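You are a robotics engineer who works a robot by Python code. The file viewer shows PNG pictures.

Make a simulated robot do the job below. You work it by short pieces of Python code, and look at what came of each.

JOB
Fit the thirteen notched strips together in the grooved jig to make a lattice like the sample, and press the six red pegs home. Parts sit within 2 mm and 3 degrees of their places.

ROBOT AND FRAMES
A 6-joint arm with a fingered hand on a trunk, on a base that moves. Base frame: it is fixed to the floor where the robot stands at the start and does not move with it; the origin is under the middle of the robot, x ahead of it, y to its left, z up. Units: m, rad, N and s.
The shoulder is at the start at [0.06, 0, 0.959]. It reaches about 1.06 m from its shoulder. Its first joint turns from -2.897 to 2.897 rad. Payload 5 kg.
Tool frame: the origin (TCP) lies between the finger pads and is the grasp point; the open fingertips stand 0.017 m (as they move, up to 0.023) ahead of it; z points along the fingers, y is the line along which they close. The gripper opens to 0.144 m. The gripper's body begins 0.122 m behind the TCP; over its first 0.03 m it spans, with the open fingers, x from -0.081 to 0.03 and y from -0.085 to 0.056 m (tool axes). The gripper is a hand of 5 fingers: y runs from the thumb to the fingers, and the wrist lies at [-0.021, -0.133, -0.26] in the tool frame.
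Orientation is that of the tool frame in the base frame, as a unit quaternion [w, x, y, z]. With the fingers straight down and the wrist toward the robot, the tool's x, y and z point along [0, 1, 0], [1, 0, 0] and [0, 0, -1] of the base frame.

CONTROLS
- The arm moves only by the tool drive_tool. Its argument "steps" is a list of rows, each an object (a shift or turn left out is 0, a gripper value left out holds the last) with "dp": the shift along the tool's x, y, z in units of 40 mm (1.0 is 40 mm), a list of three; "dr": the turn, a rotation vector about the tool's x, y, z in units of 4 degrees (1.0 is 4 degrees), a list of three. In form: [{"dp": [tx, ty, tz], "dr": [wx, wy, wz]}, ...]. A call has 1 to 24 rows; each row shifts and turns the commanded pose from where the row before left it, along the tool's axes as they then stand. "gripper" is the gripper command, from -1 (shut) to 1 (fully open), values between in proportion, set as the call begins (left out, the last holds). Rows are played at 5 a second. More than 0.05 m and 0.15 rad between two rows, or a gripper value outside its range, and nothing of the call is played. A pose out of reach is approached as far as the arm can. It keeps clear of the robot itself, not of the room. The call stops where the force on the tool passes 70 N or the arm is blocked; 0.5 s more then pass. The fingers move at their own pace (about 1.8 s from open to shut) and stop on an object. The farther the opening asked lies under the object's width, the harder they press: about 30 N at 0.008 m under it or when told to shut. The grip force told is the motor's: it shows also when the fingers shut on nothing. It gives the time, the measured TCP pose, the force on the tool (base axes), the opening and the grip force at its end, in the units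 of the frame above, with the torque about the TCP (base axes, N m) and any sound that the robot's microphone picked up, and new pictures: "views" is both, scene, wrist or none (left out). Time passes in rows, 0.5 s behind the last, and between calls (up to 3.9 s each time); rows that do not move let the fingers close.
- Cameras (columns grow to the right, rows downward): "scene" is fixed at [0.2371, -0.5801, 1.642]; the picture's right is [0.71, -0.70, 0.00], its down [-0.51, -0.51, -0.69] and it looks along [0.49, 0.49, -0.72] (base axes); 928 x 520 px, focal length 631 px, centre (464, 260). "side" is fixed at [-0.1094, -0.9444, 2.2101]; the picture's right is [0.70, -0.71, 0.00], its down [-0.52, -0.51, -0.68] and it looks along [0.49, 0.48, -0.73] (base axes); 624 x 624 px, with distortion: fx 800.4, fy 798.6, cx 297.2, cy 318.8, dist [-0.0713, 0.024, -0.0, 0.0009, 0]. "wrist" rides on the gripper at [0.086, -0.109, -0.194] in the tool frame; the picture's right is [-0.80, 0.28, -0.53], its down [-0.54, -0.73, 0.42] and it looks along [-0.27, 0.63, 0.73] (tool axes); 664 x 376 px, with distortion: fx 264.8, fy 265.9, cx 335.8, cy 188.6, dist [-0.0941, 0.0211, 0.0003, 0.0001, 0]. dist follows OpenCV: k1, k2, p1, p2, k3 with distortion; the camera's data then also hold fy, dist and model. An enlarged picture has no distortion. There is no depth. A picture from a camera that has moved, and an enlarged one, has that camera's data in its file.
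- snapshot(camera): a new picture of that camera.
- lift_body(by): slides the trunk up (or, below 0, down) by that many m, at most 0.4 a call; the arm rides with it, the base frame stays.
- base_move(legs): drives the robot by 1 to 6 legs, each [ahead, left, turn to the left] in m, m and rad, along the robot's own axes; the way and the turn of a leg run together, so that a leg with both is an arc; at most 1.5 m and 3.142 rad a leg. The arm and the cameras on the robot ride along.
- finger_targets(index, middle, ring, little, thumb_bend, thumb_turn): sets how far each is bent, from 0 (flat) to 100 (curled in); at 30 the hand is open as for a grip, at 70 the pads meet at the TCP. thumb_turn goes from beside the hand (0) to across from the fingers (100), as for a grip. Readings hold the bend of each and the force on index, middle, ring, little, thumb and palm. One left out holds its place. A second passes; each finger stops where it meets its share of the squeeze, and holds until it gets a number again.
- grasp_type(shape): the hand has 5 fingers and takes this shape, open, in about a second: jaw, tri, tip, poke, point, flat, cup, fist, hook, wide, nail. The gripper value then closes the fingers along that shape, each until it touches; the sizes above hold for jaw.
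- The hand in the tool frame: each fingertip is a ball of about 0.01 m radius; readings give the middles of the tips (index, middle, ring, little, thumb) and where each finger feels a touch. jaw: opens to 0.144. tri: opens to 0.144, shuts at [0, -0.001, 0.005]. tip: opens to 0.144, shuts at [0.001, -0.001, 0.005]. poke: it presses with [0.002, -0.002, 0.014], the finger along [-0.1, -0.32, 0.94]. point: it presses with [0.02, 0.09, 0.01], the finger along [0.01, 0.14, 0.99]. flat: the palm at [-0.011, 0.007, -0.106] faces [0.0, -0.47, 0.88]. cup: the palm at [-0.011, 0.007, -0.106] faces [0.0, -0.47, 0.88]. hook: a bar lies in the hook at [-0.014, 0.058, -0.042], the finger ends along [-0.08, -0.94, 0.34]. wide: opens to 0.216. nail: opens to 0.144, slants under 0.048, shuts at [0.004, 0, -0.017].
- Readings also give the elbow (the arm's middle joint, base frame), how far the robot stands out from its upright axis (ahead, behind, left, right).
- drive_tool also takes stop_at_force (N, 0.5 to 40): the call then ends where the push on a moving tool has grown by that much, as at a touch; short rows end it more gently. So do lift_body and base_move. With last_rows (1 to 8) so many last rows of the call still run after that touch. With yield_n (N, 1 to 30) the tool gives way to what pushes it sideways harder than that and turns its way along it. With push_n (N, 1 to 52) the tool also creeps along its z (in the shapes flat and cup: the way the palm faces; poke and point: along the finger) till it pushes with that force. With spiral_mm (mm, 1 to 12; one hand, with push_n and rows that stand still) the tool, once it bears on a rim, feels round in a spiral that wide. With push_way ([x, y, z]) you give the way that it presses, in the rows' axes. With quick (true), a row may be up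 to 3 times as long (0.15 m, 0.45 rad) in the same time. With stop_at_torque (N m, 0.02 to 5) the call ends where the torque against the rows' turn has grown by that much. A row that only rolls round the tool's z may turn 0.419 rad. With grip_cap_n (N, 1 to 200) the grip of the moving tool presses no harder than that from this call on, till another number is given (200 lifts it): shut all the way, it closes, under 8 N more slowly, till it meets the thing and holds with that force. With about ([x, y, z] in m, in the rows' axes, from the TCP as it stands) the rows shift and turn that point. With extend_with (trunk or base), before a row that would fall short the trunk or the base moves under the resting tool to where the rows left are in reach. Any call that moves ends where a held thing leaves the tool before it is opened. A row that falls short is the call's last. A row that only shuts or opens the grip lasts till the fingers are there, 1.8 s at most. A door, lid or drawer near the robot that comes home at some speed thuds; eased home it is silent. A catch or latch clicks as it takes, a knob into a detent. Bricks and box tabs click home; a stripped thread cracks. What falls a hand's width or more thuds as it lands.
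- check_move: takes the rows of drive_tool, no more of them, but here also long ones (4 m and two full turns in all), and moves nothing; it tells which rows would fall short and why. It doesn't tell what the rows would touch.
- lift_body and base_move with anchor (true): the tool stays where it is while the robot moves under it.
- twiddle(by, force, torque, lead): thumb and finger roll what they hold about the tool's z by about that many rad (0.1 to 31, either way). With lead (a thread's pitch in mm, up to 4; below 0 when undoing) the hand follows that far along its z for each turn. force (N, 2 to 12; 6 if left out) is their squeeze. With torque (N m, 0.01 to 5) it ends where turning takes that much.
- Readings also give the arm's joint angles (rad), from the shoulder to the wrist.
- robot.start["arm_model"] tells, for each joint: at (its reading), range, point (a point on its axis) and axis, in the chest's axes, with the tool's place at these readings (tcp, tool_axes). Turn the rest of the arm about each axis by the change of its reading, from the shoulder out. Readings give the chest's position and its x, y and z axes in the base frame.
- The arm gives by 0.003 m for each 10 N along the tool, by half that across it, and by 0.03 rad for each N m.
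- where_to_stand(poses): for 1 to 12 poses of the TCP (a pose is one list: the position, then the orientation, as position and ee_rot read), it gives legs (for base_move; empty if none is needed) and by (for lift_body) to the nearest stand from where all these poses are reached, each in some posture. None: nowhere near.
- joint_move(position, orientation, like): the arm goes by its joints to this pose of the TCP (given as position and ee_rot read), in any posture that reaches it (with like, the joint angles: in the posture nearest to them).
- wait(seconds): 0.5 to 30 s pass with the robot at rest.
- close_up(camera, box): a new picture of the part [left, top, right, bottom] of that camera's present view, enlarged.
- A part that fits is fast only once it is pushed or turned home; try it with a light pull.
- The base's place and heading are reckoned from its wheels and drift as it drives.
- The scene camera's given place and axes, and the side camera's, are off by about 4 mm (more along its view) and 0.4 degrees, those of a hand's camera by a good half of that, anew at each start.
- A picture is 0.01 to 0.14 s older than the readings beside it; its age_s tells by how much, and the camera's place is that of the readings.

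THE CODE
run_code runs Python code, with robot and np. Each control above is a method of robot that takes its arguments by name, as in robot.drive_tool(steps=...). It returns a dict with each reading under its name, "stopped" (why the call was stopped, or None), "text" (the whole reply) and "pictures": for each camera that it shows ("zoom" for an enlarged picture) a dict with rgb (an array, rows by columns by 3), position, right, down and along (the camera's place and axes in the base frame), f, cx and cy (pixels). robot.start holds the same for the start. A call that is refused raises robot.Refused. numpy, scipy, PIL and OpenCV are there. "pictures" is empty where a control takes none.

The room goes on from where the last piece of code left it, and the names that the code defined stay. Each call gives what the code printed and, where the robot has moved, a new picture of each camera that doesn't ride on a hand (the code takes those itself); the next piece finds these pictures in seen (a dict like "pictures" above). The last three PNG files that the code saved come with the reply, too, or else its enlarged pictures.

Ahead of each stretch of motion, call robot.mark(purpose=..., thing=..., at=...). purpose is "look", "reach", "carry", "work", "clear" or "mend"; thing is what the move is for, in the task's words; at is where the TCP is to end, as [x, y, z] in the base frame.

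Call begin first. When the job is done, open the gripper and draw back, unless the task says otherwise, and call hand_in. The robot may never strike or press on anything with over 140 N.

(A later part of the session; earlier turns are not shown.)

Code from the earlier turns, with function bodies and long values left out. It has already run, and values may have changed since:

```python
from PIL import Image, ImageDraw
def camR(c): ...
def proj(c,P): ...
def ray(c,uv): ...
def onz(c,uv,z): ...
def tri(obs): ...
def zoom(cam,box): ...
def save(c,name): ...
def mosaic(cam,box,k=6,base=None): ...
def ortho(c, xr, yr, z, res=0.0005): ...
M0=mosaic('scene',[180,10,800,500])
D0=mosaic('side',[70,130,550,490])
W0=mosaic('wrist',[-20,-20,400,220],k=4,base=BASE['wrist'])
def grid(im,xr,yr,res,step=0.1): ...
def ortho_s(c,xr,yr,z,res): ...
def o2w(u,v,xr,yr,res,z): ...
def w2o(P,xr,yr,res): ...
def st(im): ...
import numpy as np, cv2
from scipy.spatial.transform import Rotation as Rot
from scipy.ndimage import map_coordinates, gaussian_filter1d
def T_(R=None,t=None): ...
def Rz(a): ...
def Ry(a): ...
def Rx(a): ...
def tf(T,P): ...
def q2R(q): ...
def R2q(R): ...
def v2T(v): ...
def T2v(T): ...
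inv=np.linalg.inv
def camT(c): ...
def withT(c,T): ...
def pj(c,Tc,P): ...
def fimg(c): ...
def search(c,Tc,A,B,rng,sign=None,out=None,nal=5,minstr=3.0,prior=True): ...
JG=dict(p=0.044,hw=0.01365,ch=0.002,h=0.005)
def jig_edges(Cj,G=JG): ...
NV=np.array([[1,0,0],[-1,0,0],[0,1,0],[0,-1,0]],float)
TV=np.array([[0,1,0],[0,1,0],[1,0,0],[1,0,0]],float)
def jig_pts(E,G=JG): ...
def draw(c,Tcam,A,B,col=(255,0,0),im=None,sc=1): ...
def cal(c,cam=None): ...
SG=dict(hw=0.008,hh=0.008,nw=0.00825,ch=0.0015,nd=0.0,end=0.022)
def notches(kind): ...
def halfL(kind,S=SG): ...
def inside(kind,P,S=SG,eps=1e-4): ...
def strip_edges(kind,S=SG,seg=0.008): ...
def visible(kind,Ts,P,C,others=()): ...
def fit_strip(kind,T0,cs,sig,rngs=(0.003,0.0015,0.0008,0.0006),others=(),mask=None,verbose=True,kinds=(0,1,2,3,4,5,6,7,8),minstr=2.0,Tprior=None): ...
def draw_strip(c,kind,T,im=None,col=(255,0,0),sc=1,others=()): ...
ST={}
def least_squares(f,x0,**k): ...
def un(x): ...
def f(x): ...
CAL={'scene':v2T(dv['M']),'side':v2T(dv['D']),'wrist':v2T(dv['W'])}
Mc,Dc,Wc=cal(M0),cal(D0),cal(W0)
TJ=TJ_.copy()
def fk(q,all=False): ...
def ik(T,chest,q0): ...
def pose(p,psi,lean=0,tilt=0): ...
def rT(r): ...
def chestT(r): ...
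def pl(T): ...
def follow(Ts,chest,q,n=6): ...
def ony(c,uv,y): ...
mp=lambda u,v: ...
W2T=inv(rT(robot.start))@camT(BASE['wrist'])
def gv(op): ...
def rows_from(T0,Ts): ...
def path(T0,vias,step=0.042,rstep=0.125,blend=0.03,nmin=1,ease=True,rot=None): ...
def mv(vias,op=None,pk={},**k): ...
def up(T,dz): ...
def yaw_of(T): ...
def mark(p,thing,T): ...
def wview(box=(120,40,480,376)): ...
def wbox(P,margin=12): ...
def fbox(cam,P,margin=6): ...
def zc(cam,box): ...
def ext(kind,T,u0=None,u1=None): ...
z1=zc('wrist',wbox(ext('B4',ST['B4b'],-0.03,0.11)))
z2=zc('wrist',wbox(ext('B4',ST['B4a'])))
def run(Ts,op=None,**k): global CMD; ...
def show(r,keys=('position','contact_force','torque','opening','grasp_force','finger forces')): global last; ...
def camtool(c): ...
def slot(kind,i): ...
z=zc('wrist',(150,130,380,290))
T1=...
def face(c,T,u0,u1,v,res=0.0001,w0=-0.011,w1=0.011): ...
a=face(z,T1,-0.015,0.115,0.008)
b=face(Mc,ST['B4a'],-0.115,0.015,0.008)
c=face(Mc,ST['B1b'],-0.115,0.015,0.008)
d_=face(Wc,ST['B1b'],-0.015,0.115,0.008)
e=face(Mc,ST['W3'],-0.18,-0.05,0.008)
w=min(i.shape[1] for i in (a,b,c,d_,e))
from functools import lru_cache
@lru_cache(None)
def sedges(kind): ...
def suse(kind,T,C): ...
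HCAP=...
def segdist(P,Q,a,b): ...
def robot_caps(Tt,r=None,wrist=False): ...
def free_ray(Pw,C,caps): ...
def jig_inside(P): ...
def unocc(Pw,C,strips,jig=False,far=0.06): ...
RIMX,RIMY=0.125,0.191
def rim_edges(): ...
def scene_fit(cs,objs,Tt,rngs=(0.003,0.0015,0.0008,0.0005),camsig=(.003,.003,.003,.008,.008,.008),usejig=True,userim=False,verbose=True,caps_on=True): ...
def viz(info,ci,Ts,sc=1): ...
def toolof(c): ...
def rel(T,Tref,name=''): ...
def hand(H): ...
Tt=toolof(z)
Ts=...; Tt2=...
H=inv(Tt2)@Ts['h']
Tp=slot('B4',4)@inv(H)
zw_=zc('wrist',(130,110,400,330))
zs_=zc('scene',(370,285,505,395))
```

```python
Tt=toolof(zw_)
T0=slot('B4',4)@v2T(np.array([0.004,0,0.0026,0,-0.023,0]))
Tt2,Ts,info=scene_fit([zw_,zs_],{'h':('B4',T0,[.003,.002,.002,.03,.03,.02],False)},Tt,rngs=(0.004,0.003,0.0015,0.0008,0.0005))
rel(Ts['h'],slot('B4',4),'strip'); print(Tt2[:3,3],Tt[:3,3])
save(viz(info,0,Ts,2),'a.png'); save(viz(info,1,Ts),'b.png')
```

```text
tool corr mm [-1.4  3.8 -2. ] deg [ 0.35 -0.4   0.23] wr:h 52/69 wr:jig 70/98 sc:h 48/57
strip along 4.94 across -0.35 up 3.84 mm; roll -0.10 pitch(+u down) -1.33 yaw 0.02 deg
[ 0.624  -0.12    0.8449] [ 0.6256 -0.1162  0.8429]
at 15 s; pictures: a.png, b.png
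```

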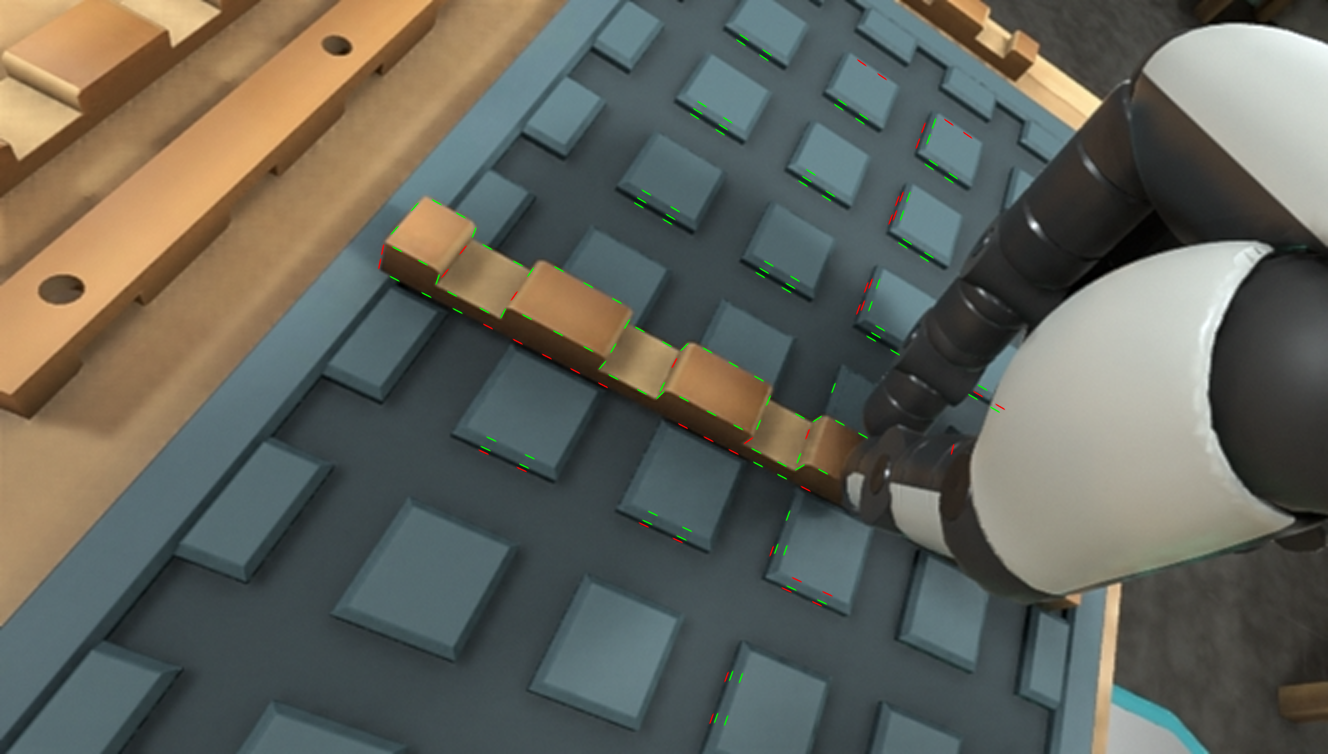

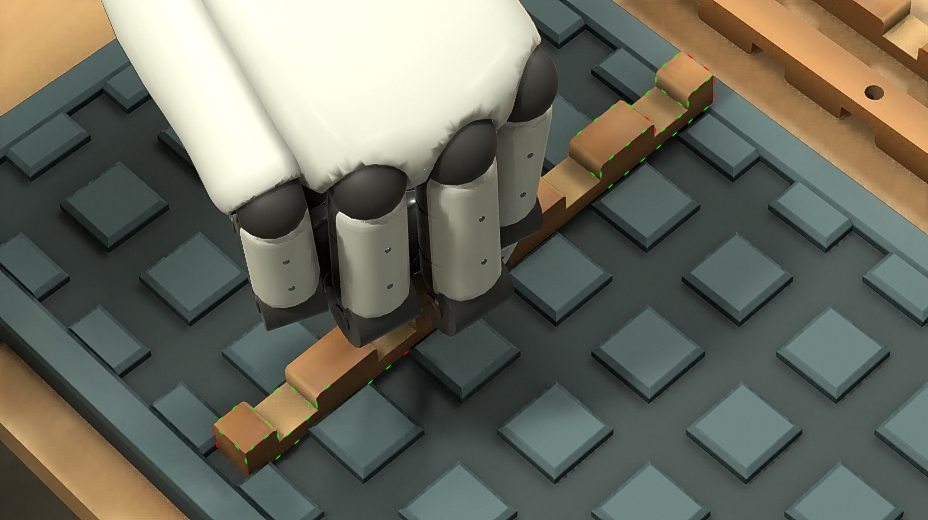

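```python
def jig_items(Cj):
    """edge pieces of the jig in its own frame: A,B,sign,out,weight"""
    A=[];B=[];SGN=[];O=[];Wt=[]; hw,ch,h=JG['hw'],JG['ch'],JG['h']
    for i in range(-1,5):
        for j in range(-1,8):
            cen=np.array([(i-1.5)*0.044,(j-3)*0.044,0])
            for s,nv in enumerate(NV):
                dv_=Cj-cen-nv*hw; el=np.degrees(np.arctan2(dv_[2],dv_@nv))
                if el<70: ks=[(hw,h-ch,-1,1),(hw,0,1,.7),(hw-ch,h,0,.4)]
                elif el<86: ks=[(hw,h-ch,-1,.8),(hw-ch,h,0,.3)]
                elif el<118: ks=[(hw,h-ch,-1,.7)]
                elif el<132: ks=[(hw,h-ch,-1,.25)]
                else: ks=[(hw-ch,h,-1,.8)]
                for t in (-0.005,0.005):
                    for w_,z_,sg,wt in ks:
                        P=cen+nv*w_+TV[s]*t; P[2]=z_
                        if abs(P[0])>0.1085 or abs(P[1])>0.1745: continue
                        A.append(P-TV[s]*0.004); B.append(P+TV[s]*0.004); SGN.append(sg); O.append(nv-np.array([0,0,.5])*(el<86)); Wt.append(wt)
    a,b=rim_edges(); m=(a+b)/2; o=np.where(np.abs(m[:,:1])>RIMX-1e-4,np.c_[np.sign(m[:,0]),0*m[:,:2]],np.c_[0*m[:,0],np.sign(m[:,1]),0*m[:,0]])
    return np.r_[A,a],np.r_[B,b],np.r_[SGN,np.zeros(len(a))],np.r_[O,o],np.r_[Wt,np.full(len(a),.6)]
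def scene_fit(cs,objs,Tt,rngs=(0.003,0.0015,0.0008,0.0005),camsig=(.003,.003,.003,.008,.008,.008),usejig=True,verbose=True,caps_on=True,omask=None):
    names=[n for n in objs if objs[n][2] is not None]; sl={}; sigs=list(camsig); k=6
    for n in names:
        sg=np.array(objs[n][2],float); fr=np.where(sg>0)[0]; sl[n]=(k,fr); k+=len(fr); sigs+=list(sg[fr])
    sigs=np.array(sigs); x=np.zeros(k)
    def state(x):
        D=Tt@v2T(x[:6])@inv(Tt); Ts={}
        for n,(kind,T,sg,ride) in objs.items():
            if n in sl: v=np.zeros(6); v[sl[n][1]]=x[sl[n][0]:sl[n][0]+len(sl[n][1])]; T=T@v2T(v)
            Ts[n]=D@T if ride else T
        Ts['jig']=TJ
        return D,Ts
    T0s=[camT(c) for c in cs]
    for rg in rngs:
        D,Ts=state(x); obs=[]; strips=[(objs[n][0],Ts[n]) for n in objs]
        for ci,c in enumerate(cs):
            wr=c['cam']=='wrist'; Tc_=D@T0s[ci] if wr else T0s[ci]; C=Tc_[:3,3]; caps=robot_caps(D@Tt,wrist=wr) if caps_on else []
            H_,W_=c['rgb'].shape[:2]
            def infov(Pw):
                uv=pj(c,Tc_,Pw); return (((Pw-C)@Tc_[:3,2])>0.04)&(uv[:,0]>3)&(uv[:,0]<W_-3)&(uv[:,1]>3)&(uv[:,1]<H_-3)
            items=[]
            for n in objs:
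                if not wr and n not in sl: continue
                A,B,K,_=sedges(objs[n][0]); u=suse(objs[n][0],Ts[n],C)
                Pj=tf(inv(TJ)@Ts[n],(A+B)/2); injig=(np.abs(Pj[:,0])<0.125)&(np.abs(Pj[:,1])<0.19)
                u&=~(injig&(Pj[:,2]<0.0068))
                if omask is not None: u&=omask(c,n,tf(Ts[n],(A+B)/2))
                items.append((n,A[u],B[u],None,None,np.where(K[u]==1,0.6,1.0)))
            if wr and usejig:
                A,B,sg,out,wt=jig_items(tf(inv(TJ),C)); items.append(('jig',A,B,sg,out@TJ[:3,:3].T,wt))
            for n,A,B,sg,out,wt in items:
                T=Ts[n]; Aw,Bw=tf(T,A),tf(T,B); idx=np.where(infov(Aw)&infov(Bw))[0]
                idx=idx[free_ray((Aw+Bw)[idx]/2,C,caps)]
                if len(idx)==0: continue
                idx=idx[unocc(Aw[idx],C,strips,n!='jig')&unocc(Bw[idx],C,strips,n!='jig')]
                if n=='jig' and len(idx):
                    for dn in (out[idx]*0+[0,0,0.0012],):
                        m=(Aw+Bw)[idx]/2; side=np.cross(Bw[idx]-Aw[idx],m-C); side*=0.0012/np.linalg.norm(side,axis=1,keepdims=True)
                        idx=idx[unocc(m-side,C,strips)&unocc(m+side,C,strips)]
                if len(idx)==0: continue
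                sc=c['f']/np.median((Aw[idx]-C)@Tc_[:3,2])
                uv,nn,stg,ok=search(c,Tc_,Aw[idx],Bw[idx],max(1.5,rg*sc),None if sg is None else sg[idx],None if out is None else out[idx],minstr=1.2)
                w=np.clip(stg[ok]/(8 if n!='jig' else 4),0.25,1)*(1 if wr else 0.8)*wt[idx][ok]
                obs.append((ci,n,(A+B)[idx][ok]/2,uv[ok],nn[ok],w,sc))
        s0=max(rg/4,0.00015)
        def res(x,raw=False):
            D,Ts=state(x); r=[]
            for ci,n,P,uv,nn,w,sc in obs:
                c=cs[ci]; Tc_=D@T0s[ci] if c['cam']=='wrist' else T0s[ci]
                e=((pj(c,Tc_,tf(Ts[n],P))-uv)*nn).sum(1)/sc
                r.append(e if raw else np.sign(e)*np.sqrt(np.log1p((e/s0)**2))*w)
            return r if raw else np.concatenate(r+[x/sigs])
        s=least_squares(res,x,x_scale=np.maximum(sigs,1e-4),max_nfev=25); x=s.x
    D,Ts=state(x); e=res(x,True); st={}
    for o,q in zip(obs,e):
        key=(cs[o[0]]['cam'][:2],o[1]); a=st.get(key,(0,0)); st[key]=(a[0]+int((np.abs(q)<0.00025).sum()),a[1]+len(q))
    if verbose: print('tool corr mm',np.round(x[:3]*1e3,1),'deg',np.round(np.degrees(x[3:6]),2),' '.join('%s:%s %d/%d'%(k[0],k[1],*v) for k,v in st.items()))
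    return D@Tt,Ts,dict(obs=obs,e=e,D=D,cs=cs)
zw2=zc('wrist',(60,40,400,230)); zw3=zc('wrist',(100,200,400,376))
T0=Ts['h']
for cs_ in ([zw_],[zw_,zw2,zw3],[zw_,zw2,zw3,zs_],[zs_]):
    Tt2,Ts,info=scene_fit(cs_,{'h':('B4',T0,[.003,.002,.002,.03,.03,.02],False)},Tt,rngs=(0.004,0.003,0.0015,0.0008,0.0005))
    rel(Ts['h'],slot('B4',4),'strip')
    if len(cs_)==4: keep=(Tt2,Ts,info)
Tt2,Ts,info=keep
save(viz(info,0,Ts,2),'a.png'); print(zw_['raw'][:3,3],zw2['raw'][:3,3])
```

```text
tool corr mm [-1.5  3.9 -1.7] deg [ 0.35 -0.03  0.02] wr:h 48/55 wr:jig 107/244
strip along 5.02 across -0.23 up 3.82 mm; roll -0.18 pitch(+u down) -1.17 yaw -0.08 deg
tool corr mm [-1.6  3.7 -2. ] deg [ 0.37  0.06 -0.05] wr:h 114/129 wr:jig 309/569
strip along 4.99 across -0.07 up 4.06 mm; roll -0.11 pitch(+u down) -1.25 yaw 0.04 deg
tool corr mm [-1.6  3.7 -2. ] deg [ 0.35  0.05 -0.05] wr:h 117/129 wr:jig 304/570 sc:h 41/44
strip along 4.99 across -0.28 up 3.71 mm; roll -0.15 pitch(+u down) -1.25 yaw 0.06 deg
tool corr mm [0. 0. 0.] deg [0. 0. 0.] sc:h 47/48
strip along 5.12 across -0.12 up 3.39 mm; roll -0.17 pitch(+u down) -1.15 yaw 0.13 deg
[ 0.7136 -0.0064  1.0364] [ 0.7136 -0.0064  1.0364]
at 15 s; pictures: a.png
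```

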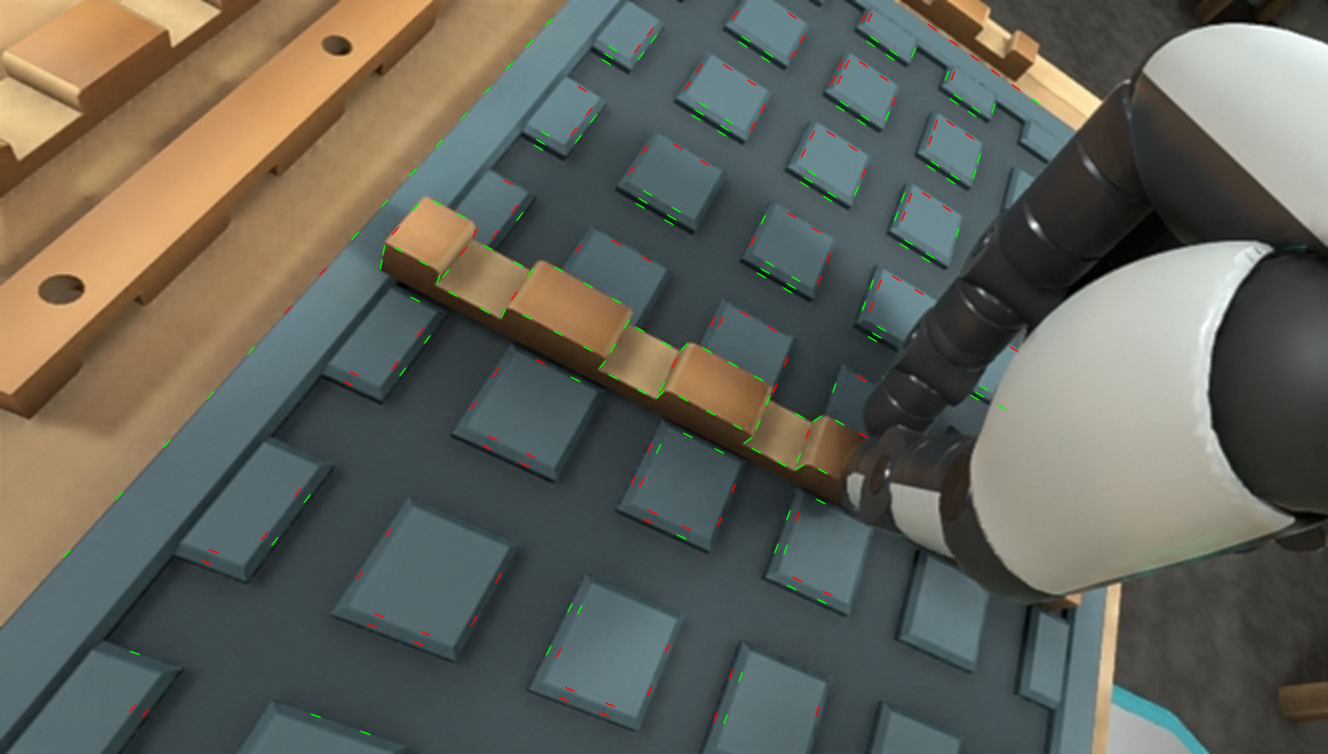

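```python
D=info['D']; cw=withT(zw_,D@camT(zw_))
zz=zc('wrist',(185,250,295,330)); czz=withT(zz,D@camT(zz))
def jview(c,xc,yc,half,z,res=0.00005):
    xs=np.arange(xc+half,xc-half,-res); ys=np.arange(yc+half,yc-half,-res); X,Y=np.meshgrid(xs,ys,indexing='ij')
    uv=pj(c,camT(c),tf(TJ,np.stack([X,Y,np.full_like(X,z)],-1))).astype(np.float32)
    return cv2.remap(c['rgb'],uv[...,0],uv[...,1],cv2.INTER_CUBIC)
print('camera in jig frame',tf(inv(TJ),camT(czz)[:3,3]))
im=jview(czz,0.066,0.088,0.02,0.0052); save(st(im),'a.png')
g=im.astype(float).mean(2)
for nm,p in (('x (from +20mm down)',g[:,300:500].mean(1)),('y',g[300:500].mean(0))):
    d_=gaussian_filter1d(p,2,order=1); pk=[i for i in range(1,len(p)-1) if abs(d_[i])>0.04 and abs(d_[i])>=abs(d_[i-1]) and abs(d_[i])>abs(d_[i+1])]
    print(nm,[(round(20-i*0.05,2),round(d_[i],2)) for i in pk])
```

```text
camera in jig frame [0.0653 0.1293 0.2314]
x (from +20mm down) [(19.7, np.float64(0.61)), (19.25, np.float64(0.68)), (18.85, np.float64(0.66)), (18.55, np.float64(0.62)), (18.1, np.float64(0.63)), (17.35, np.float64(0.62)), (16.9, np.float64(0.63)), (16.7, np.float64(0.63)), (16.15, np.float64(0.54)), (15.1, np.float64(-0.23)), (14.1, np.float64(-0.37)), (13.3, np.float64(4.03)), (12.9, np.float64(-0.2)), (12.45, np.float64(0.05)), (12.25, np.float64(-0.05)), (11.9, np.float64(1.56)), (11.6, np.float64(-1.07)), (11.3, np.float64(2.37)), (10.85, np.float64(-0.33)), (8.75, np.float64(0.05)), (8.45, np.float64(-0.05)), (5.65, np.float64(0.06)), (5.4, np.float64(-0.07)), (3.65, np.float64(-0.05)), (1.25, np.float64(0.04)), (-0.15, np.float64(-0.05)), (-2.45, np.float64(0.04)), (-2.75, np.float64(-0.04)), (-3.05, np.float64(0.05)), (-5.1, np.float64(0.05)), (-6.8, np.float64(0.04)), (-8.65, np.float64(0.06)), (-9.3, np.float64(-0.04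)), (-11.8, np.float64(-5.32)), (-12.8, np.float64(-0.08)), (-13.65, np.float64(-1.95)), (-14.1, np.float64(0.08)), (-14.6, np.float64(0.22)), (-15.3, np.float64(0.33)), (-16.25, np.float64(1.05)), (-18.45, np.float64(0.08)), (-18.7, np.float64(0.04)), (-19.25, np.float64(0.05)), (-19.9, np.float64(0.04))]
y [(19.4, np.float64(-0.08)), (19.2, np.float64(-0.09)), (18.65, np.float64(-0.07)), (18.1, np.float64(-0.12)), (17.55, np.float64(-0.24)), (16.55, np.float64(-0.43)), (15.05, np.float64(-0.42)), (14.3, np.float64(-5.09)), (13.95, np.float64(6.17)), (13.0, np.float64(0.08)), (12.75, np.float64(0.07)), (12.5, np.float64(0.05)), (12.0, np.float64(1.2)), (11.4, np.float64(2.42)), (10.95, np.float64(-0.04)), (9.2, np.float64(-0.05)), (7.1, np.float64(-0.04)), (6.75, np.float64(0.05)), (5.35, np.float64(-0.04)), (2.6, np.float64(0.04)), (-0.4, np.float64(0.04)), (-0.6, np.float64(-0.08)), (-1.55, np.float64(-0.05)), (-2.8, np.float64(-0.05)), (-3.65, np.float64(0.07)), (-4.6, np.float64(0.04)), (-5.3, np.float64(-0.05)), (-8.55, np.float64(-0.04)), (-9.6, np.float64(0.04)), (-10.95, np.float64(0.1)), (-11.45, np.float64(-2.28)), (-11.65, np.float64(-2.22)), (-12.45, np.float64(-0.1)), (-13.05, np.float64(-2.39)), (-13.35, np.float64(0.99)), (-13.9, np.float64(0.09)), (-14.4, np.float64(0.25)), (-14.75, np.float64(0.13)), (-15.05, np.float64(0.13)), (-16.15, np.float64(0.3)), (-16.8, np.float64(0.12)), (-18.85, np.float64(0.05)), (-19.6, np.float64(0.04))]
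at 15 s; pictures: a.png
```

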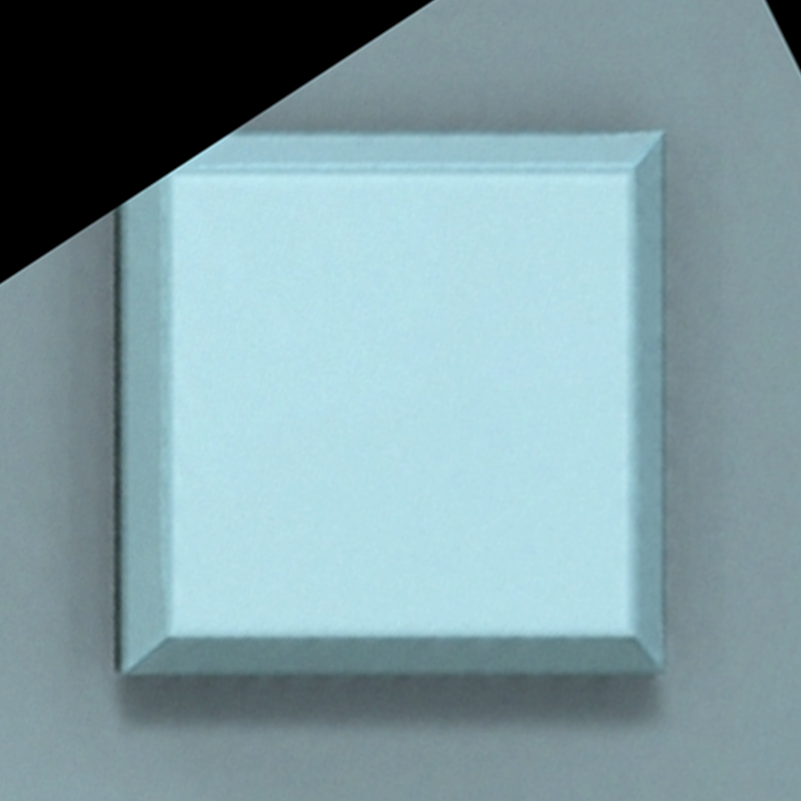

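```python
JG.update(hw=0.0136,ch=0.002,h=0.005)
for c,k in ((Mc,'scene'),(Dc,'side'),(Wc,'wrist')): c['cam']=k
Mc['raw']=camT(M0);Dc['raw']=camT(D0);Wc['raw']=camT(W0)
def recal(c):
    d=withT(c,c['raw']@CAL[c['cam']]); return d
def collect(c,Tc_,objs,jig=True,rg=0.0009,caps=(),fmask=None):
    out=[]; C=Tc_[:3,3]; H_,W_=c['rgb'].shape[:2]; strips=[(n[:2],T) for n,T in objs.items()]; items=[]
    for n,T in objs.items():
        A,B,K,_=sedges(n[:2]); u=suse(n[:2],T,C); Pw=tf(T,(A+B)/2); Pj=tf(inv(TJ),Pw); u&=~((np.abs(Pj[:,0])<0.125)&(np.abs(Pj[:,1])<0.19)&(Pj[:,2]<0.0068))
        if n=='B3b': u&=Pw[:,1]<-0.215
        items.append((n,T,A[u],B[u],None,None,np.ones(u.sum())))
    if jig: A,B,sg,o,wt=jig_items(tf(inv(TJ),C)); items.append(('jig',TJ,A,B,sg,o@TJ[:3,:3].T,wt))
    for n,T,A,B,sg,o,wt in items:
        Aw,Bw=tf(T,A),tf(T,B); uv=pj(c,Tc_,Aw); idx=np.where((((Aw-C)@Tc_[:3,2])>0.04)&(uv[:,0]>3)&(uv[:,0]<W_-3)&(uv[:,1]>3)&(uv[:,1]<H_-3))[0]
        idx=idx[free_ray((Aw+Bw)[idx]/2,C,caps)]
        if len(idx): idx=idx[unocc(Aw[idx],C,strips)&unocc(Bw[idx],C,strips)]
        if len(idx)<3: continue
        sc=c['f']/np.median((Aw[idx]-C)@Tc_[:3,2])
        uv,nn,stg,ok=search(c,Tc_,Aw[idx],Bw[idx],max(1.5,rg*sc),None if sg is None else sg[idx],None if o is None else o[idx],minstr=1.2)
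        out.append((n,(A+B)[idx][ok]/2,uv[ok],nn[ok],np.clip(stg[ok]/(8 if n!='jig' else 4),0.25,1)*wt[idx][ok],sc))
    return out
ST0={n:T.copy() for n,T in ST.items()}
# starting guesses for each wrist stand
Tt_now=toolof(zw_); Dnow=info['D']
a,_,ia=scene_fit([z1,z2],{n:(n[:2],ST[n],None,False) for n in('B4a','B4b')},toolof(z1),usejig=False,rngs=(0.004,0.002,0.001))
views=[('scene',None,[Mc],np.eye(4)),('side',None,[Dc],np.eye(4)),('wrist',0,[Wc],np.eye(4)),('wrist',1,[z1,z2],ia['D']),('wrist',2,[zw_,zw2,zw3,zz],Dnow)]
cur={i:[v[3]@camT(c) for c in v[2]][0] for i,v in enumerate(views)}
names=list(ST); sigc={'scene':[.003,.003,.005,.005,.005,.005],'side':[.003,.003,.005,.005,.005,.005],'wrist':[.002,.002,.002,.003,.003,.003]}
sign_=np.array([.0006]*3+[.001]*3)
x=np.r_[T2v(CAL['scene']),T2v(CAL['side']),T2v(CAL['wrist']),np.zeros(18),TJ[:3,3],0,0.005,0.795,np.concatenate([[ST[n][0,3],ST[n][1,3],np.radians(yaw_of(ST[n]))] for n in names])]
def un(x):
    C_={k:v2T(x[6*i:6*i+6]) for i,k in enumerate(('scene','side','wrist'))}; Tv={}
    for i,v in enumerate(views):
        raw=v[2][0]['raw']; Tv[i]=raw@C_[v[0]] if v[1] is None else raw@inv(W2T)@v2T(x[18+6*v[1]:24+6*v[1]])@W2T@C_['wrist']
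    return C_,Tv,T_(Rz(x[39]),x[36:39]),x[40],x[41],{n:T_(Rz(p[2]),[p[0],p[1],x[41]+0.0079]) for n,p in zip(names,x[42:].reshape(-1,3))}
Hcam=inv(W2T@CAL['wrist'])@H   # held strip as seen by the wrist camera
for it,rg in enumerate((0.0015,0.001,0.0007)):
    OB=[]
    for i,v in enumerate(views):
        objs={n:T for n,T in ST.items() if not(n=='B4b' and v[1]==2)}
        if v[1]==2: objs['B4x']=keep[1]['h']
        Tt_=toolof(v[2][0]) if v[0]=='wrist' else rT(robot.start)
        caps=robot_caps(Tt_,robot.start,wrist=v[0]=='wrist')
        if v[1] is None or v[1]==0: caps+=[(tf(Tt_,[-0.025,0.05,-0.1]),tf(Tt_,[-0.025,0.083,0]),0.055 if v[1] is None else 0.02)]
        for c in v[2]: OB+=[(i,c)+o for o in collect(c,cur[i],objs,v[1]!=1,rg,caps) if o[0]!='B4x']
    hj=JG['h']
    def f(x,raw=False):
        C_,Tv,TJ_,h,zt,S_=un(x); r=[]
        for i,c,n,P,uv,nn,w,sc in OB:
            if n=='jig': P=P.copy(); P[P[:,2]>1e-4,2]+=h-hj
            e=((pj(c,Tv[i],tf(TJ_ if n=='jig' else S_[n],P))-uv)*nn).sum(1)/sc
            r.append(e if raw else np.sign(e)*np.sqrt(np.log1p((e/max(0.0002,rg/4))**2))*w*0.7)
        if raw: return r
        Hh=W2T@C_['wrist']@Hcam; y0=tf(Hh,[-0.021,0,0.006])
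        return np.concatenate(r+[x[:6]/sigc['scene'],x[6:12]/sigc['side'],x[12:18]/sigc['wrist'],x[18:36]/np.tile(sign_,3),[(zt-0.7946)/0.0006,(y0[1]-0.0006)/0.0004]])
    s=least_squares(f,x,x_scale=1e-3,max_nfev=20); x=s.x
    C_,cur,TJ,h,zt,ST=un(x); JG['h']=h
    print(it,TJ[:3,3],round(np.degrees(x[39]),3),'h',round(h,5),'zt',round(zt,5))
print(x[:18].reshape(3,6)*1e3); print(x[18:36].reshape(3,6)*1e3)
e=f(x,True); stt={}
for o,q in zip(OB,e):
    k=(o[0],o[2]=='jig'); stt.setdefault(k,[]).extend(q)
print({k:(len(v),round(np.median(np.abs(v))*1e3,3)) for k,v in stt.items()})
print(hand(W2T@C_['wrist']@Hcam))
```

```text
tool corr mm [-2.8 -0.7  0.8] deg [-0.07 -0.1   0.03] wr:B4b 80/97 wr:B4a 72/90
0 [ 0.6483 -0.137   0.8063] 0.076 h 0.00516 zt 0.79459
1 [ 0.6482 -0.137   0.8063] 0.082 h 0.00519 zt 0.7946
2 [ 0.6482 -0.137   0.8063] 0.09 h 0.0052 zt 0.79461
[[ 4.3487 -3.2331  3.6228  1.6183  2.0327  0.768 ]
 [-0.7484 -2.7296 -0.0375 -0.0096 -2.9343 -0.4887]
 [-0.6621  0.6506  1.2066 -0.0363  1.78   -4.7515]]
[[ 0.5254  0.5064 -0.2738 -0.2163 -0.0268 -0.5848]
 [-0.8264 -0.8193  0.829  -0.0316 -0.1847 -0.409 ]
 [ 0.2924  0.0334 -0.4291  0.2657 -0.2815  0.6879]]
{(0, False): (1671, np.float64(0.054)), (0, True): (499, np.float64(0.049)), (1, False): (1661, np.float64(0.065)), (1, True): (471, np.float64(0.069)), (2, False): (923, np.float64(0.144)), (2, True): (629, np.float64(0.081)), (3, False): (206, np.float64(0.1)), (4, False): (380, np.float64(0.102)), (4, True): (581, np.float64(0.151))}
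[21.3  -0.5  11.1   1.09 -1.02 -2.43]
at 15 s; pictures: none, as the robot has not moved
```

```python
CAL=C_; ZT=0.7946; JG['h']=0.0051; SG['hh']=0.0079; sedges.cache_clear()
Mc,Dc,Wc,zw_,zw2,zw3,zz,zs_=[recal(c) for c in (Mc,Dc,Wc,zw_,zw2,zw3,zz,zs_)]
T0=slot('B4',4)@v2T(np.array([0.005,0,0.0026,0,-0.023,0]))
for cs_ in ([zw_],[zs_],[zw_,zw2,zw3,zs_]):
    Tt2,Ts,info=scene_fit(cs_,{'h':('B4',T0,[.003,.002,.002,.03,.03,.02],False)},Tt,rngs=(0.003,0.0015,0.0008,0.0005))
    rel(Ts['h'],slot('B4',4),'strip')
save(viz(info,0,Ts,2),'a.png'); print(Tt2[:3,3])
for n in ST: print(n,ST[n][:2,3],round(yaw_of(ST[n]),2))
```

```text
tool corr mm [ 0.4 -0.1 -0.6] deg [ 0.1   0.08 -0.04] wr:h 48/55 wr:jig 126/217
strip along 5.22 across -0.02 up 2.69 mm; roll -0.57 pitch(+u down) -1.25 yaw -0.05 deg
tool corr mm [0. 0. 0.] deg [0. 0. 0.] sc:h 45/46
strip along 5.08 across -0.06 up 2.23 mm; roll 0.02 pitch(+u down) -1.37 yaw 0.01 deg
tool corr mm [ 0.4 -0.1 -0.5] deg [ 0.06  0.08 -0.06] wr:h 115/129 wr:jig 318/539 sc:h 43/47
strip along 5.15 across -0.21 up 2.38 mm; roll -0.47 pitch(+u down) -1.31 yaw 0.03 deg
[ 0.626  -0.1162  0.8435]
W1a [0.5321 0.2595] 88.6
W3 [0.5906 0.3037] 89.06
B2a [0.64   0.3669] 90.08
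W2a [0.6877 0.2877] 89.94
B2b [0.7263 0.2123] 87.68
B1a [0.7644 0.2706] 88.42
B4a [ 0.845  -0.1047] 90.12
B1b [ 0.8087 -0.1604] 90.49
B4b [ 0.9412 -0.1098] 71.19
B3a [ 0.709  -0.3622] -179.9
W2b [ 1.1106 -0.3184] -178.31
W1b [ 1.1365 -0.3647] -179.91
B3b [ 1.268  -0.1723] 90.03
at 15 s; pictures: a.png
```

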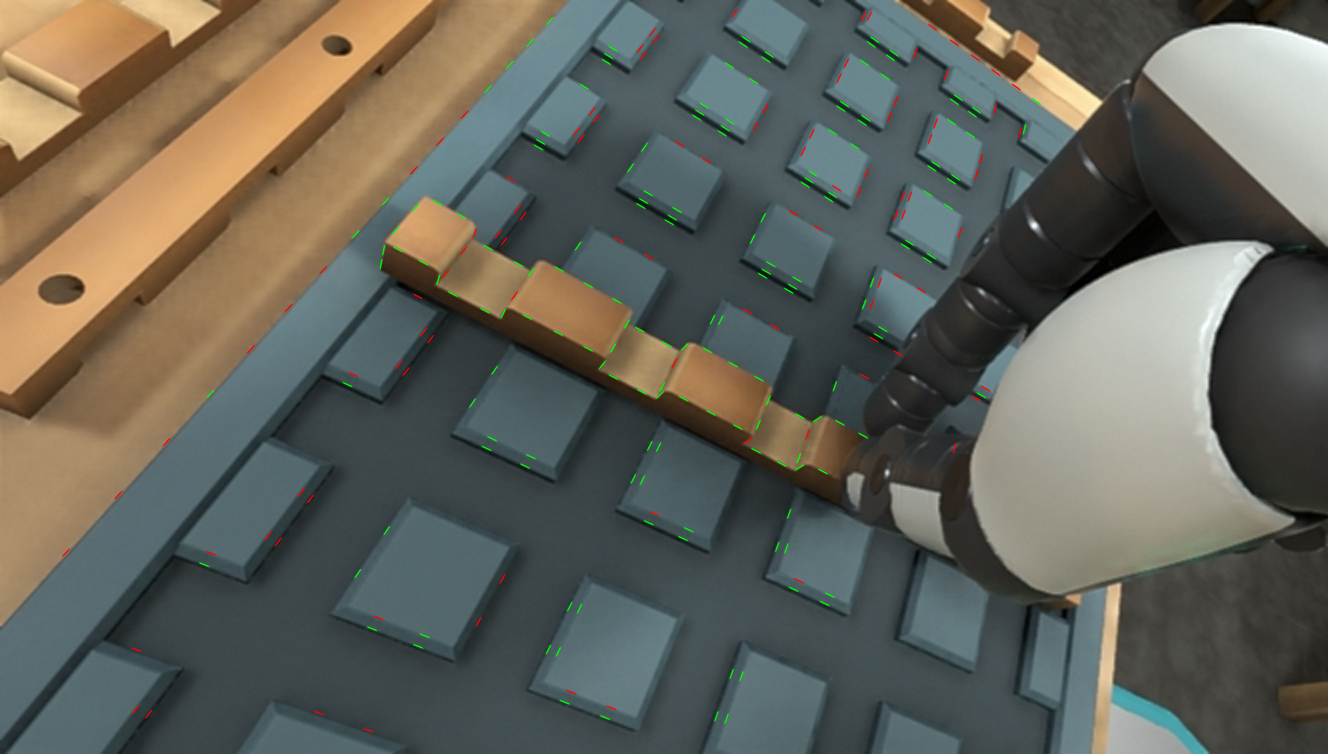

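```python
CMD=Tt2.copy()
g=tf(Ts['h'],[-0.022,0,0.0079]); Tg=pose(g+[-0.001,0.0013,0.0125],-90)
mark('mend','brown strip with all notches on top',Tg)
r=run([up(Tg,0.005),up(Tg,0.003),up(Tg,0.0),up(Tg,-0.003),up(Tg,-0.005)],stop_at_force=2.5)
T=CMD.copy(); sh=lambda T,d:T_(None,d)@T
r=run([T,sh(T,[-0.0015,0,0]),sh(T,[-0.0035,0,0]),sh(T,[-0.0055,0,0]),sh(T,[-0.0065,0,0])]+[sh(T,[-0.0065,0,0])]*3,push_n=4)
zw_=zc('wrist',(130,110,400,330)); zs_=zc('scene',(370,285,505,395))
Tt2,Ts,info=scene_fit([zw_,zs_],{'h':('B4',slot('B4',4),[.003,.002,.002,.03,.03,.02],False)},toolof(zw_))
rel(Ts['h'],slot('B4',4),'strip'); save(zs_,'a.png')
```

```text
STOP: stopped in row 4: the force on the tool changed by as much as was asked; the commanded pos; position=[0.6297, -0.1152, 0.8403]; contact_force=[-1.3, -0.6, 0.8]; torque=[-0.05, -0.01, -0.01]; opening=0.0; grasp_force=14.8; finger forces=[0.0, 0.0, 0.0, 0.0, 0.0, 0.1]
   aim-meas (tool axes) mm [ 0.5 -1.3  8.8] deg [-0.11  0.11 -0.11] tips [0.0023, 0.008, 0.0062] [-0.0002, -0.0069, 0.004]
position=[0.6241, -0.1145, 0.8398]; contact_force=[1.2, -0.2, 4.8]; torque=[-0.03, -0.01, 0.02]; opening=0.0; grasp_force=15.0; finger forces=[0.0, 0.0, 0.0, 0.0, 0.0, 0.1]
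    mean force : [1.08, 0.19, 4.23]
   aim-meas (tool axes) mm [-0.9  0.7 -0.5] deg [-0.   -0.23  0.11] tips [0.0023, 0.008, 0.0062] [-0.0002, -0.0069, 0.004]
tool corr mm [ 0.7 -1.  -0. ] deg [ 0.14  0.15 -0.02] wr:h 29/41 wr:jig 124/220 sc:h 21/25
strip along -0.88 across 0.03 up 2.20 mm; roll -0.45 pitch(+u down) -1.33 yaw 0.06 deg
at 18 s; pictures: scene, side, a.png
```

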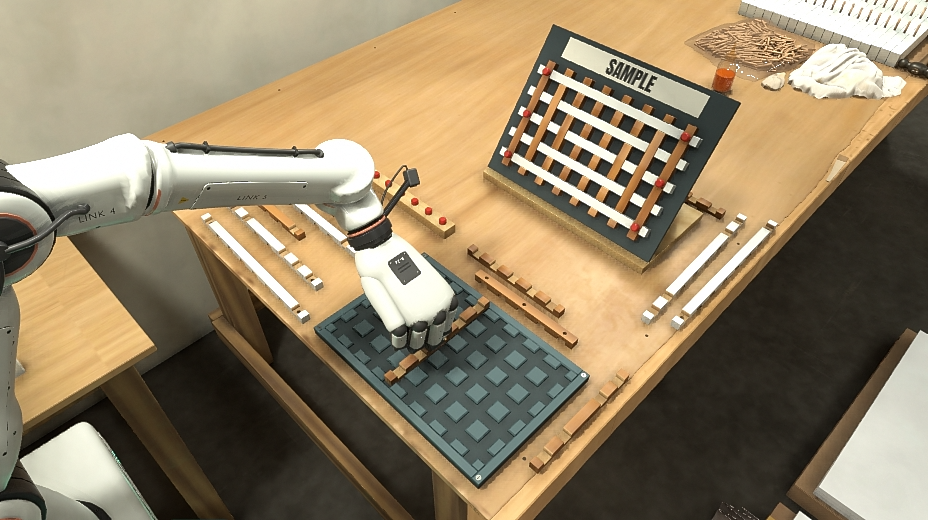

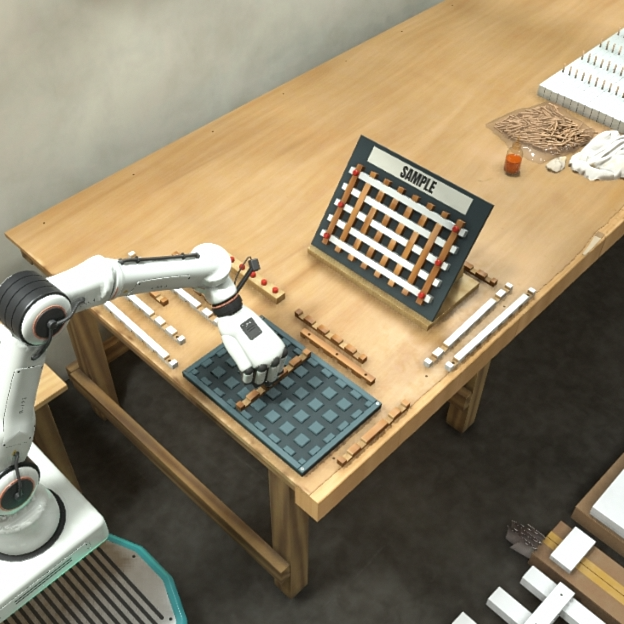

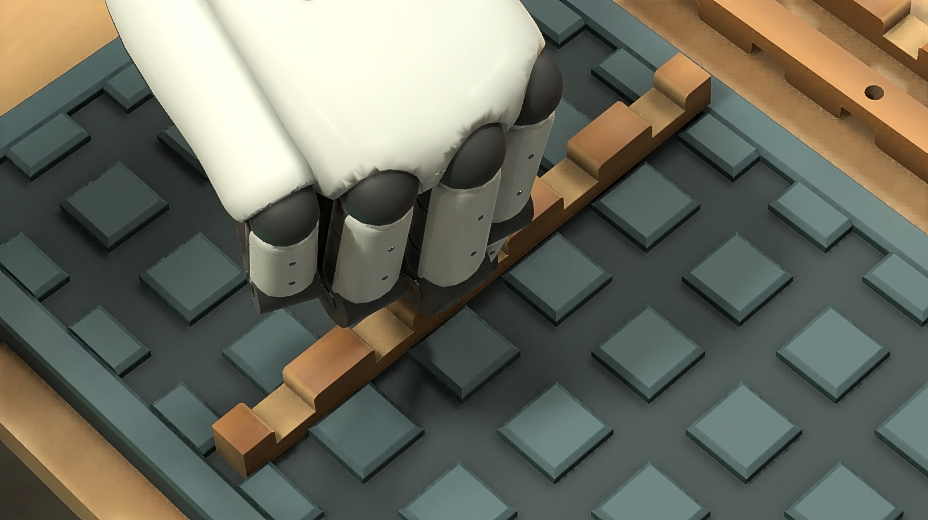

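```python
print(last['text'])
T0=slot('B4',4)@v2T(np.array([0.0045,0,0.0024,0,-0.023,0]))
Tt2,Ts,info=scene_fit([zw_,zs_],{'h':('B4',T0,[.003,.002,.002,.03,.03,.02],False)},toolof(zw_))
rel(Ts['h'],slot('B4',4),'strip'); save(viz(info,0,Ts,2),'a.png')
save(zc('wrist',(270,200,380,280)),'b.png'); save(zc('side',(225,335,325,435)),'c.png')
```

```text
clock: 17.9
position: [0.6241, -0.1145, 0.8398]
ee_rot: [-0.001, 1.0, 0.0, 0.001]
contact_force: [1.2, -0.2, 4.8]
mean force: [1.08, 0.19, 4.23]
torque: [-0.03, -0.01, 0.02]
opening: 0.0
grasp_force: 15.0
shape: tip
bend: [70.0, 100.0, 100.0, 100.0, 70.0, 100.0]
finger forces: [0.0, 0.0, 0.0, 0.0, 0.0, 0.1]
fingertips: [[0.0023, 0.008, 0.0062], [-0.0116, -0.0036, -0.0824], [-0.0356, -0.0065, -0.0924], [-0.0523, -0.0077, -0.1005], [-0.0002, -0.0069, 0.004]]
joint angles: [-0.033, 0.38, 0.0, 1.716, -1.103, 1.391, 1.534]
elbow: [0.2249, 0.0069, 1.2723]
joints allow a turn about the tool's z of: [2.443, -1.047]
trunk travel left (down, up): [-0.368, 0.222]
robot x, y, heading: [0.0027, 0.0009, -0.003]
stands out: [0.729, 0.319, 0.319, 0.319]
chest position: [0.0014, 0.0007, 0.9578]
chest axes: [[1.0, 0.0, -0.001], [0.0, 1.0, -0.0004], [0.001, 0.0004, 1.0]]
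tool corr mm [ 0.6 -0.9  0.2] deg [ 0.07  0.16 -0.02] wr:h 49/55 wr:jig 117/217 sc:h 42/44
strip along 4.25 across 0.09 up 2.27 mm; roll -0.42 pitch(+u down) -1.37 yaw 0.05 deg
at 18 s; pictures: a.png, b.png, c.png
```

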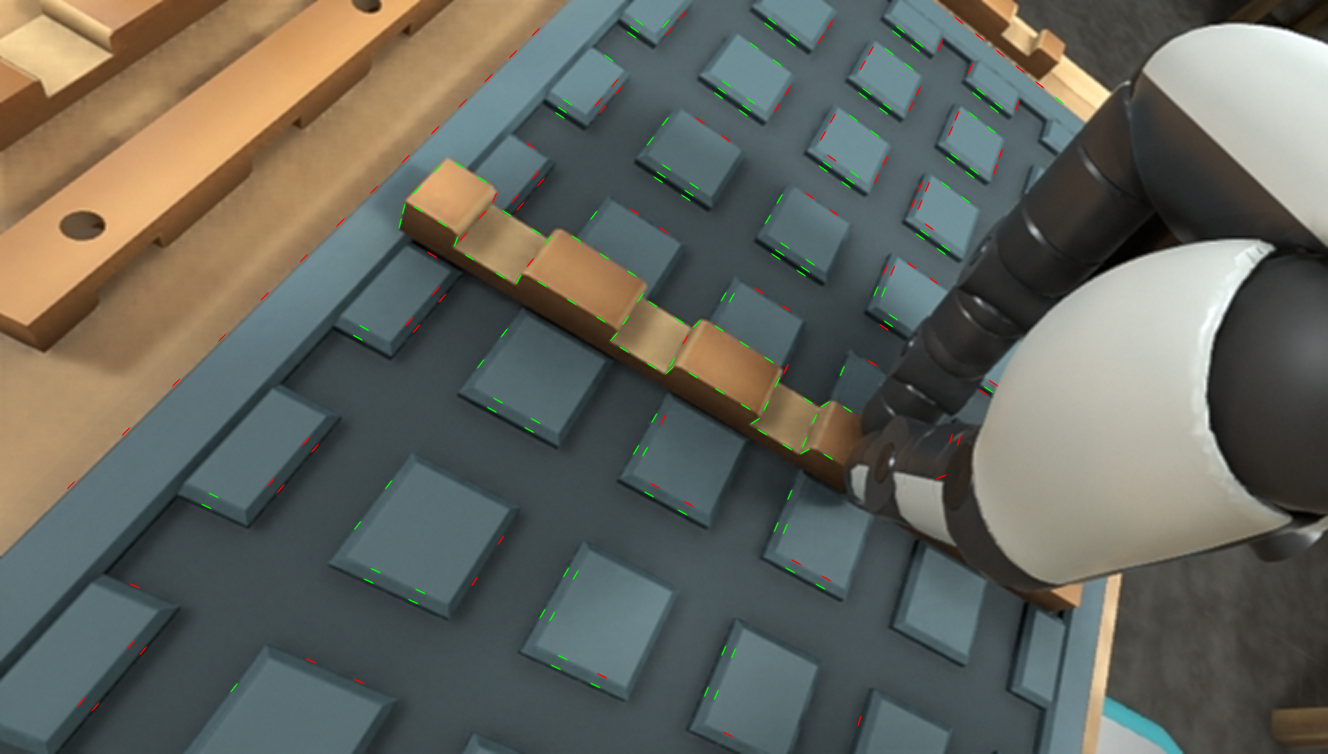

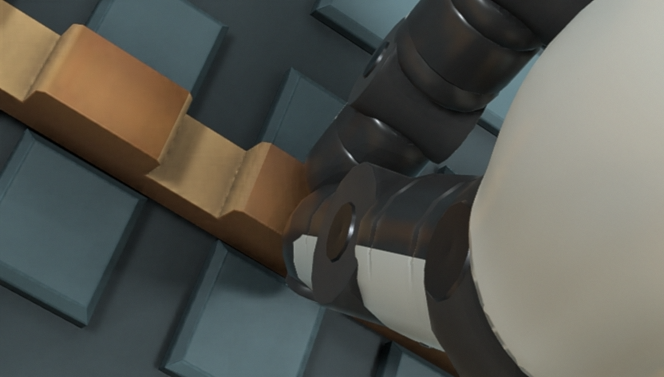

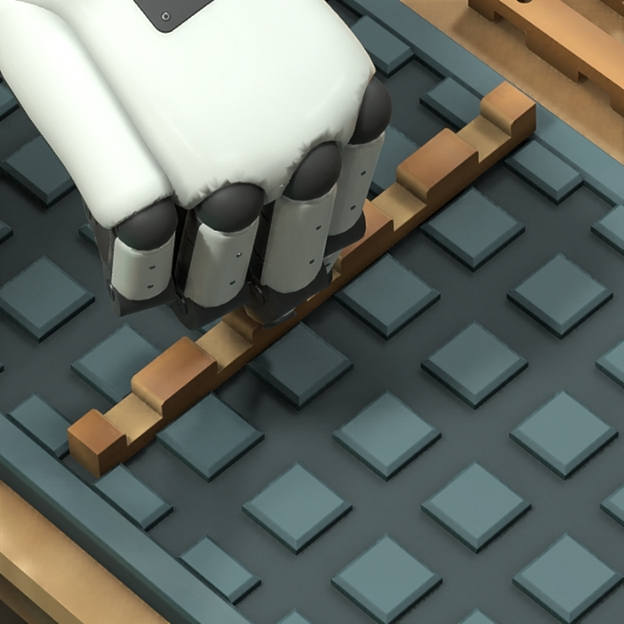

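```python
CMD=Tt2.copy(); T=CMD.copy()
n0=tf(Ts['h'],[-0.044,0,0.0079]); Tg=T.copy(); Tg[:3,3]=[n0[0]-0.001,n0[1]+0.0005,n0[2]+0.016-0.0052]
print(T[:3,3],Tg[:3,3])
mark('mend','brown strip with all notches on top',sh(Tg,[-0.007,0,0]))
a=T.copy(); a[:3,3]=[(T[0,3]*2+Tg[0,3])/3,T[1,3],T[2,3]+0.004]; b=up(Tg,0.008); b[0,3]+=0.003
r=run([a,b,up(Tg,0.005),up(Tg,0.001),Tg])
T=CMD.copy(); T[:3,3]=Tg[:3,3]
r=run([sh(T,[-d,0,0]) for d in (0.0015,0.003,0.0045,0.006,0.007,0.008)],stop_at_force=3.5)
zw_=zc('wrist',(130,110,400,330)); zs_=zc('scene',(370,285,505,395))
for al,dz,pt in ((0,0,0),(0.003,0.0024,-0.023)):
    Tt2,Ts,info=scene_fit([zw_,zs_],{'h':('B4',slot('B4',4)@v2T(np.array([al,0,dz,0,pt,0])),[.003,.002,.002,.03,.03,.02],False)},toolof(zw_))
    rel(Ts['h'],slot('B4',4),'strip')
save(zs_,'a.png')
```

```text
[ 0.6245 -0.1139  0.84  ] [ 0.6073 -0.1145  0.8342]
position=[0.6072, -0.1146, 0.8353]; contact_force=[-1.0, -0.1, 4.1]; torque=[-0.03, -0.02, 0.0]; opening=0.0; grasp_force=14.8; finger forces=[0.0, 0.1, 0.0, 0.0, 0.0, 0.0]
   aim-meas (tool axes) mm [ 0.1 -0.1  1.1] deg [ 0.04  0.16 -0.17] tips [0.0023, 0.008, 0.0062] [-0.0002, -0.0069, 0.004]
STOP: stopped in row 6: the force on the tool changed by as much as was asked; the commanded pos; position=[0.6013, -0.114, 0.8327]; contact_force=[1.3, -0.9, 2.1]; torque=[0.02, -0.01, -0.02]; opening=0.0; grasp_force=13.3; finger forces=[0.0, 0.0, 0.0, 0.0, 0.1, 0.0]
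   aim-meas (tool axes) mm [-2.   0.5 -1.5] deg [-0.  0.  0.] tips [0.0026, 0.0082, 0.0055] [0.0011, -0.0056, 0.0039]
tool corr mm [ 0.3 -1.5  0.9] deg [0.04 0.04 0.  ] wr:h 55/62 wr:jig 125/210 sc:h 37/38
strip along -0.35 across 0.13 up -0.22 mm; roll -0.58 pitch(+u down) -0.05 yaw 0.15 deg
tool corr mm [ 0.2 -1.6  0.8] deg [ 0.   -0.17  0.18] wr:h 37/48 wr:jig 134/209 sc:h 19/23
strip along 1.05 across 0.17 up -0.25 mm; roll -0.56 pitch(+u down) -0.10 yaw 0.11 deg
at 21 s; pictures: scene, side, a.png
```

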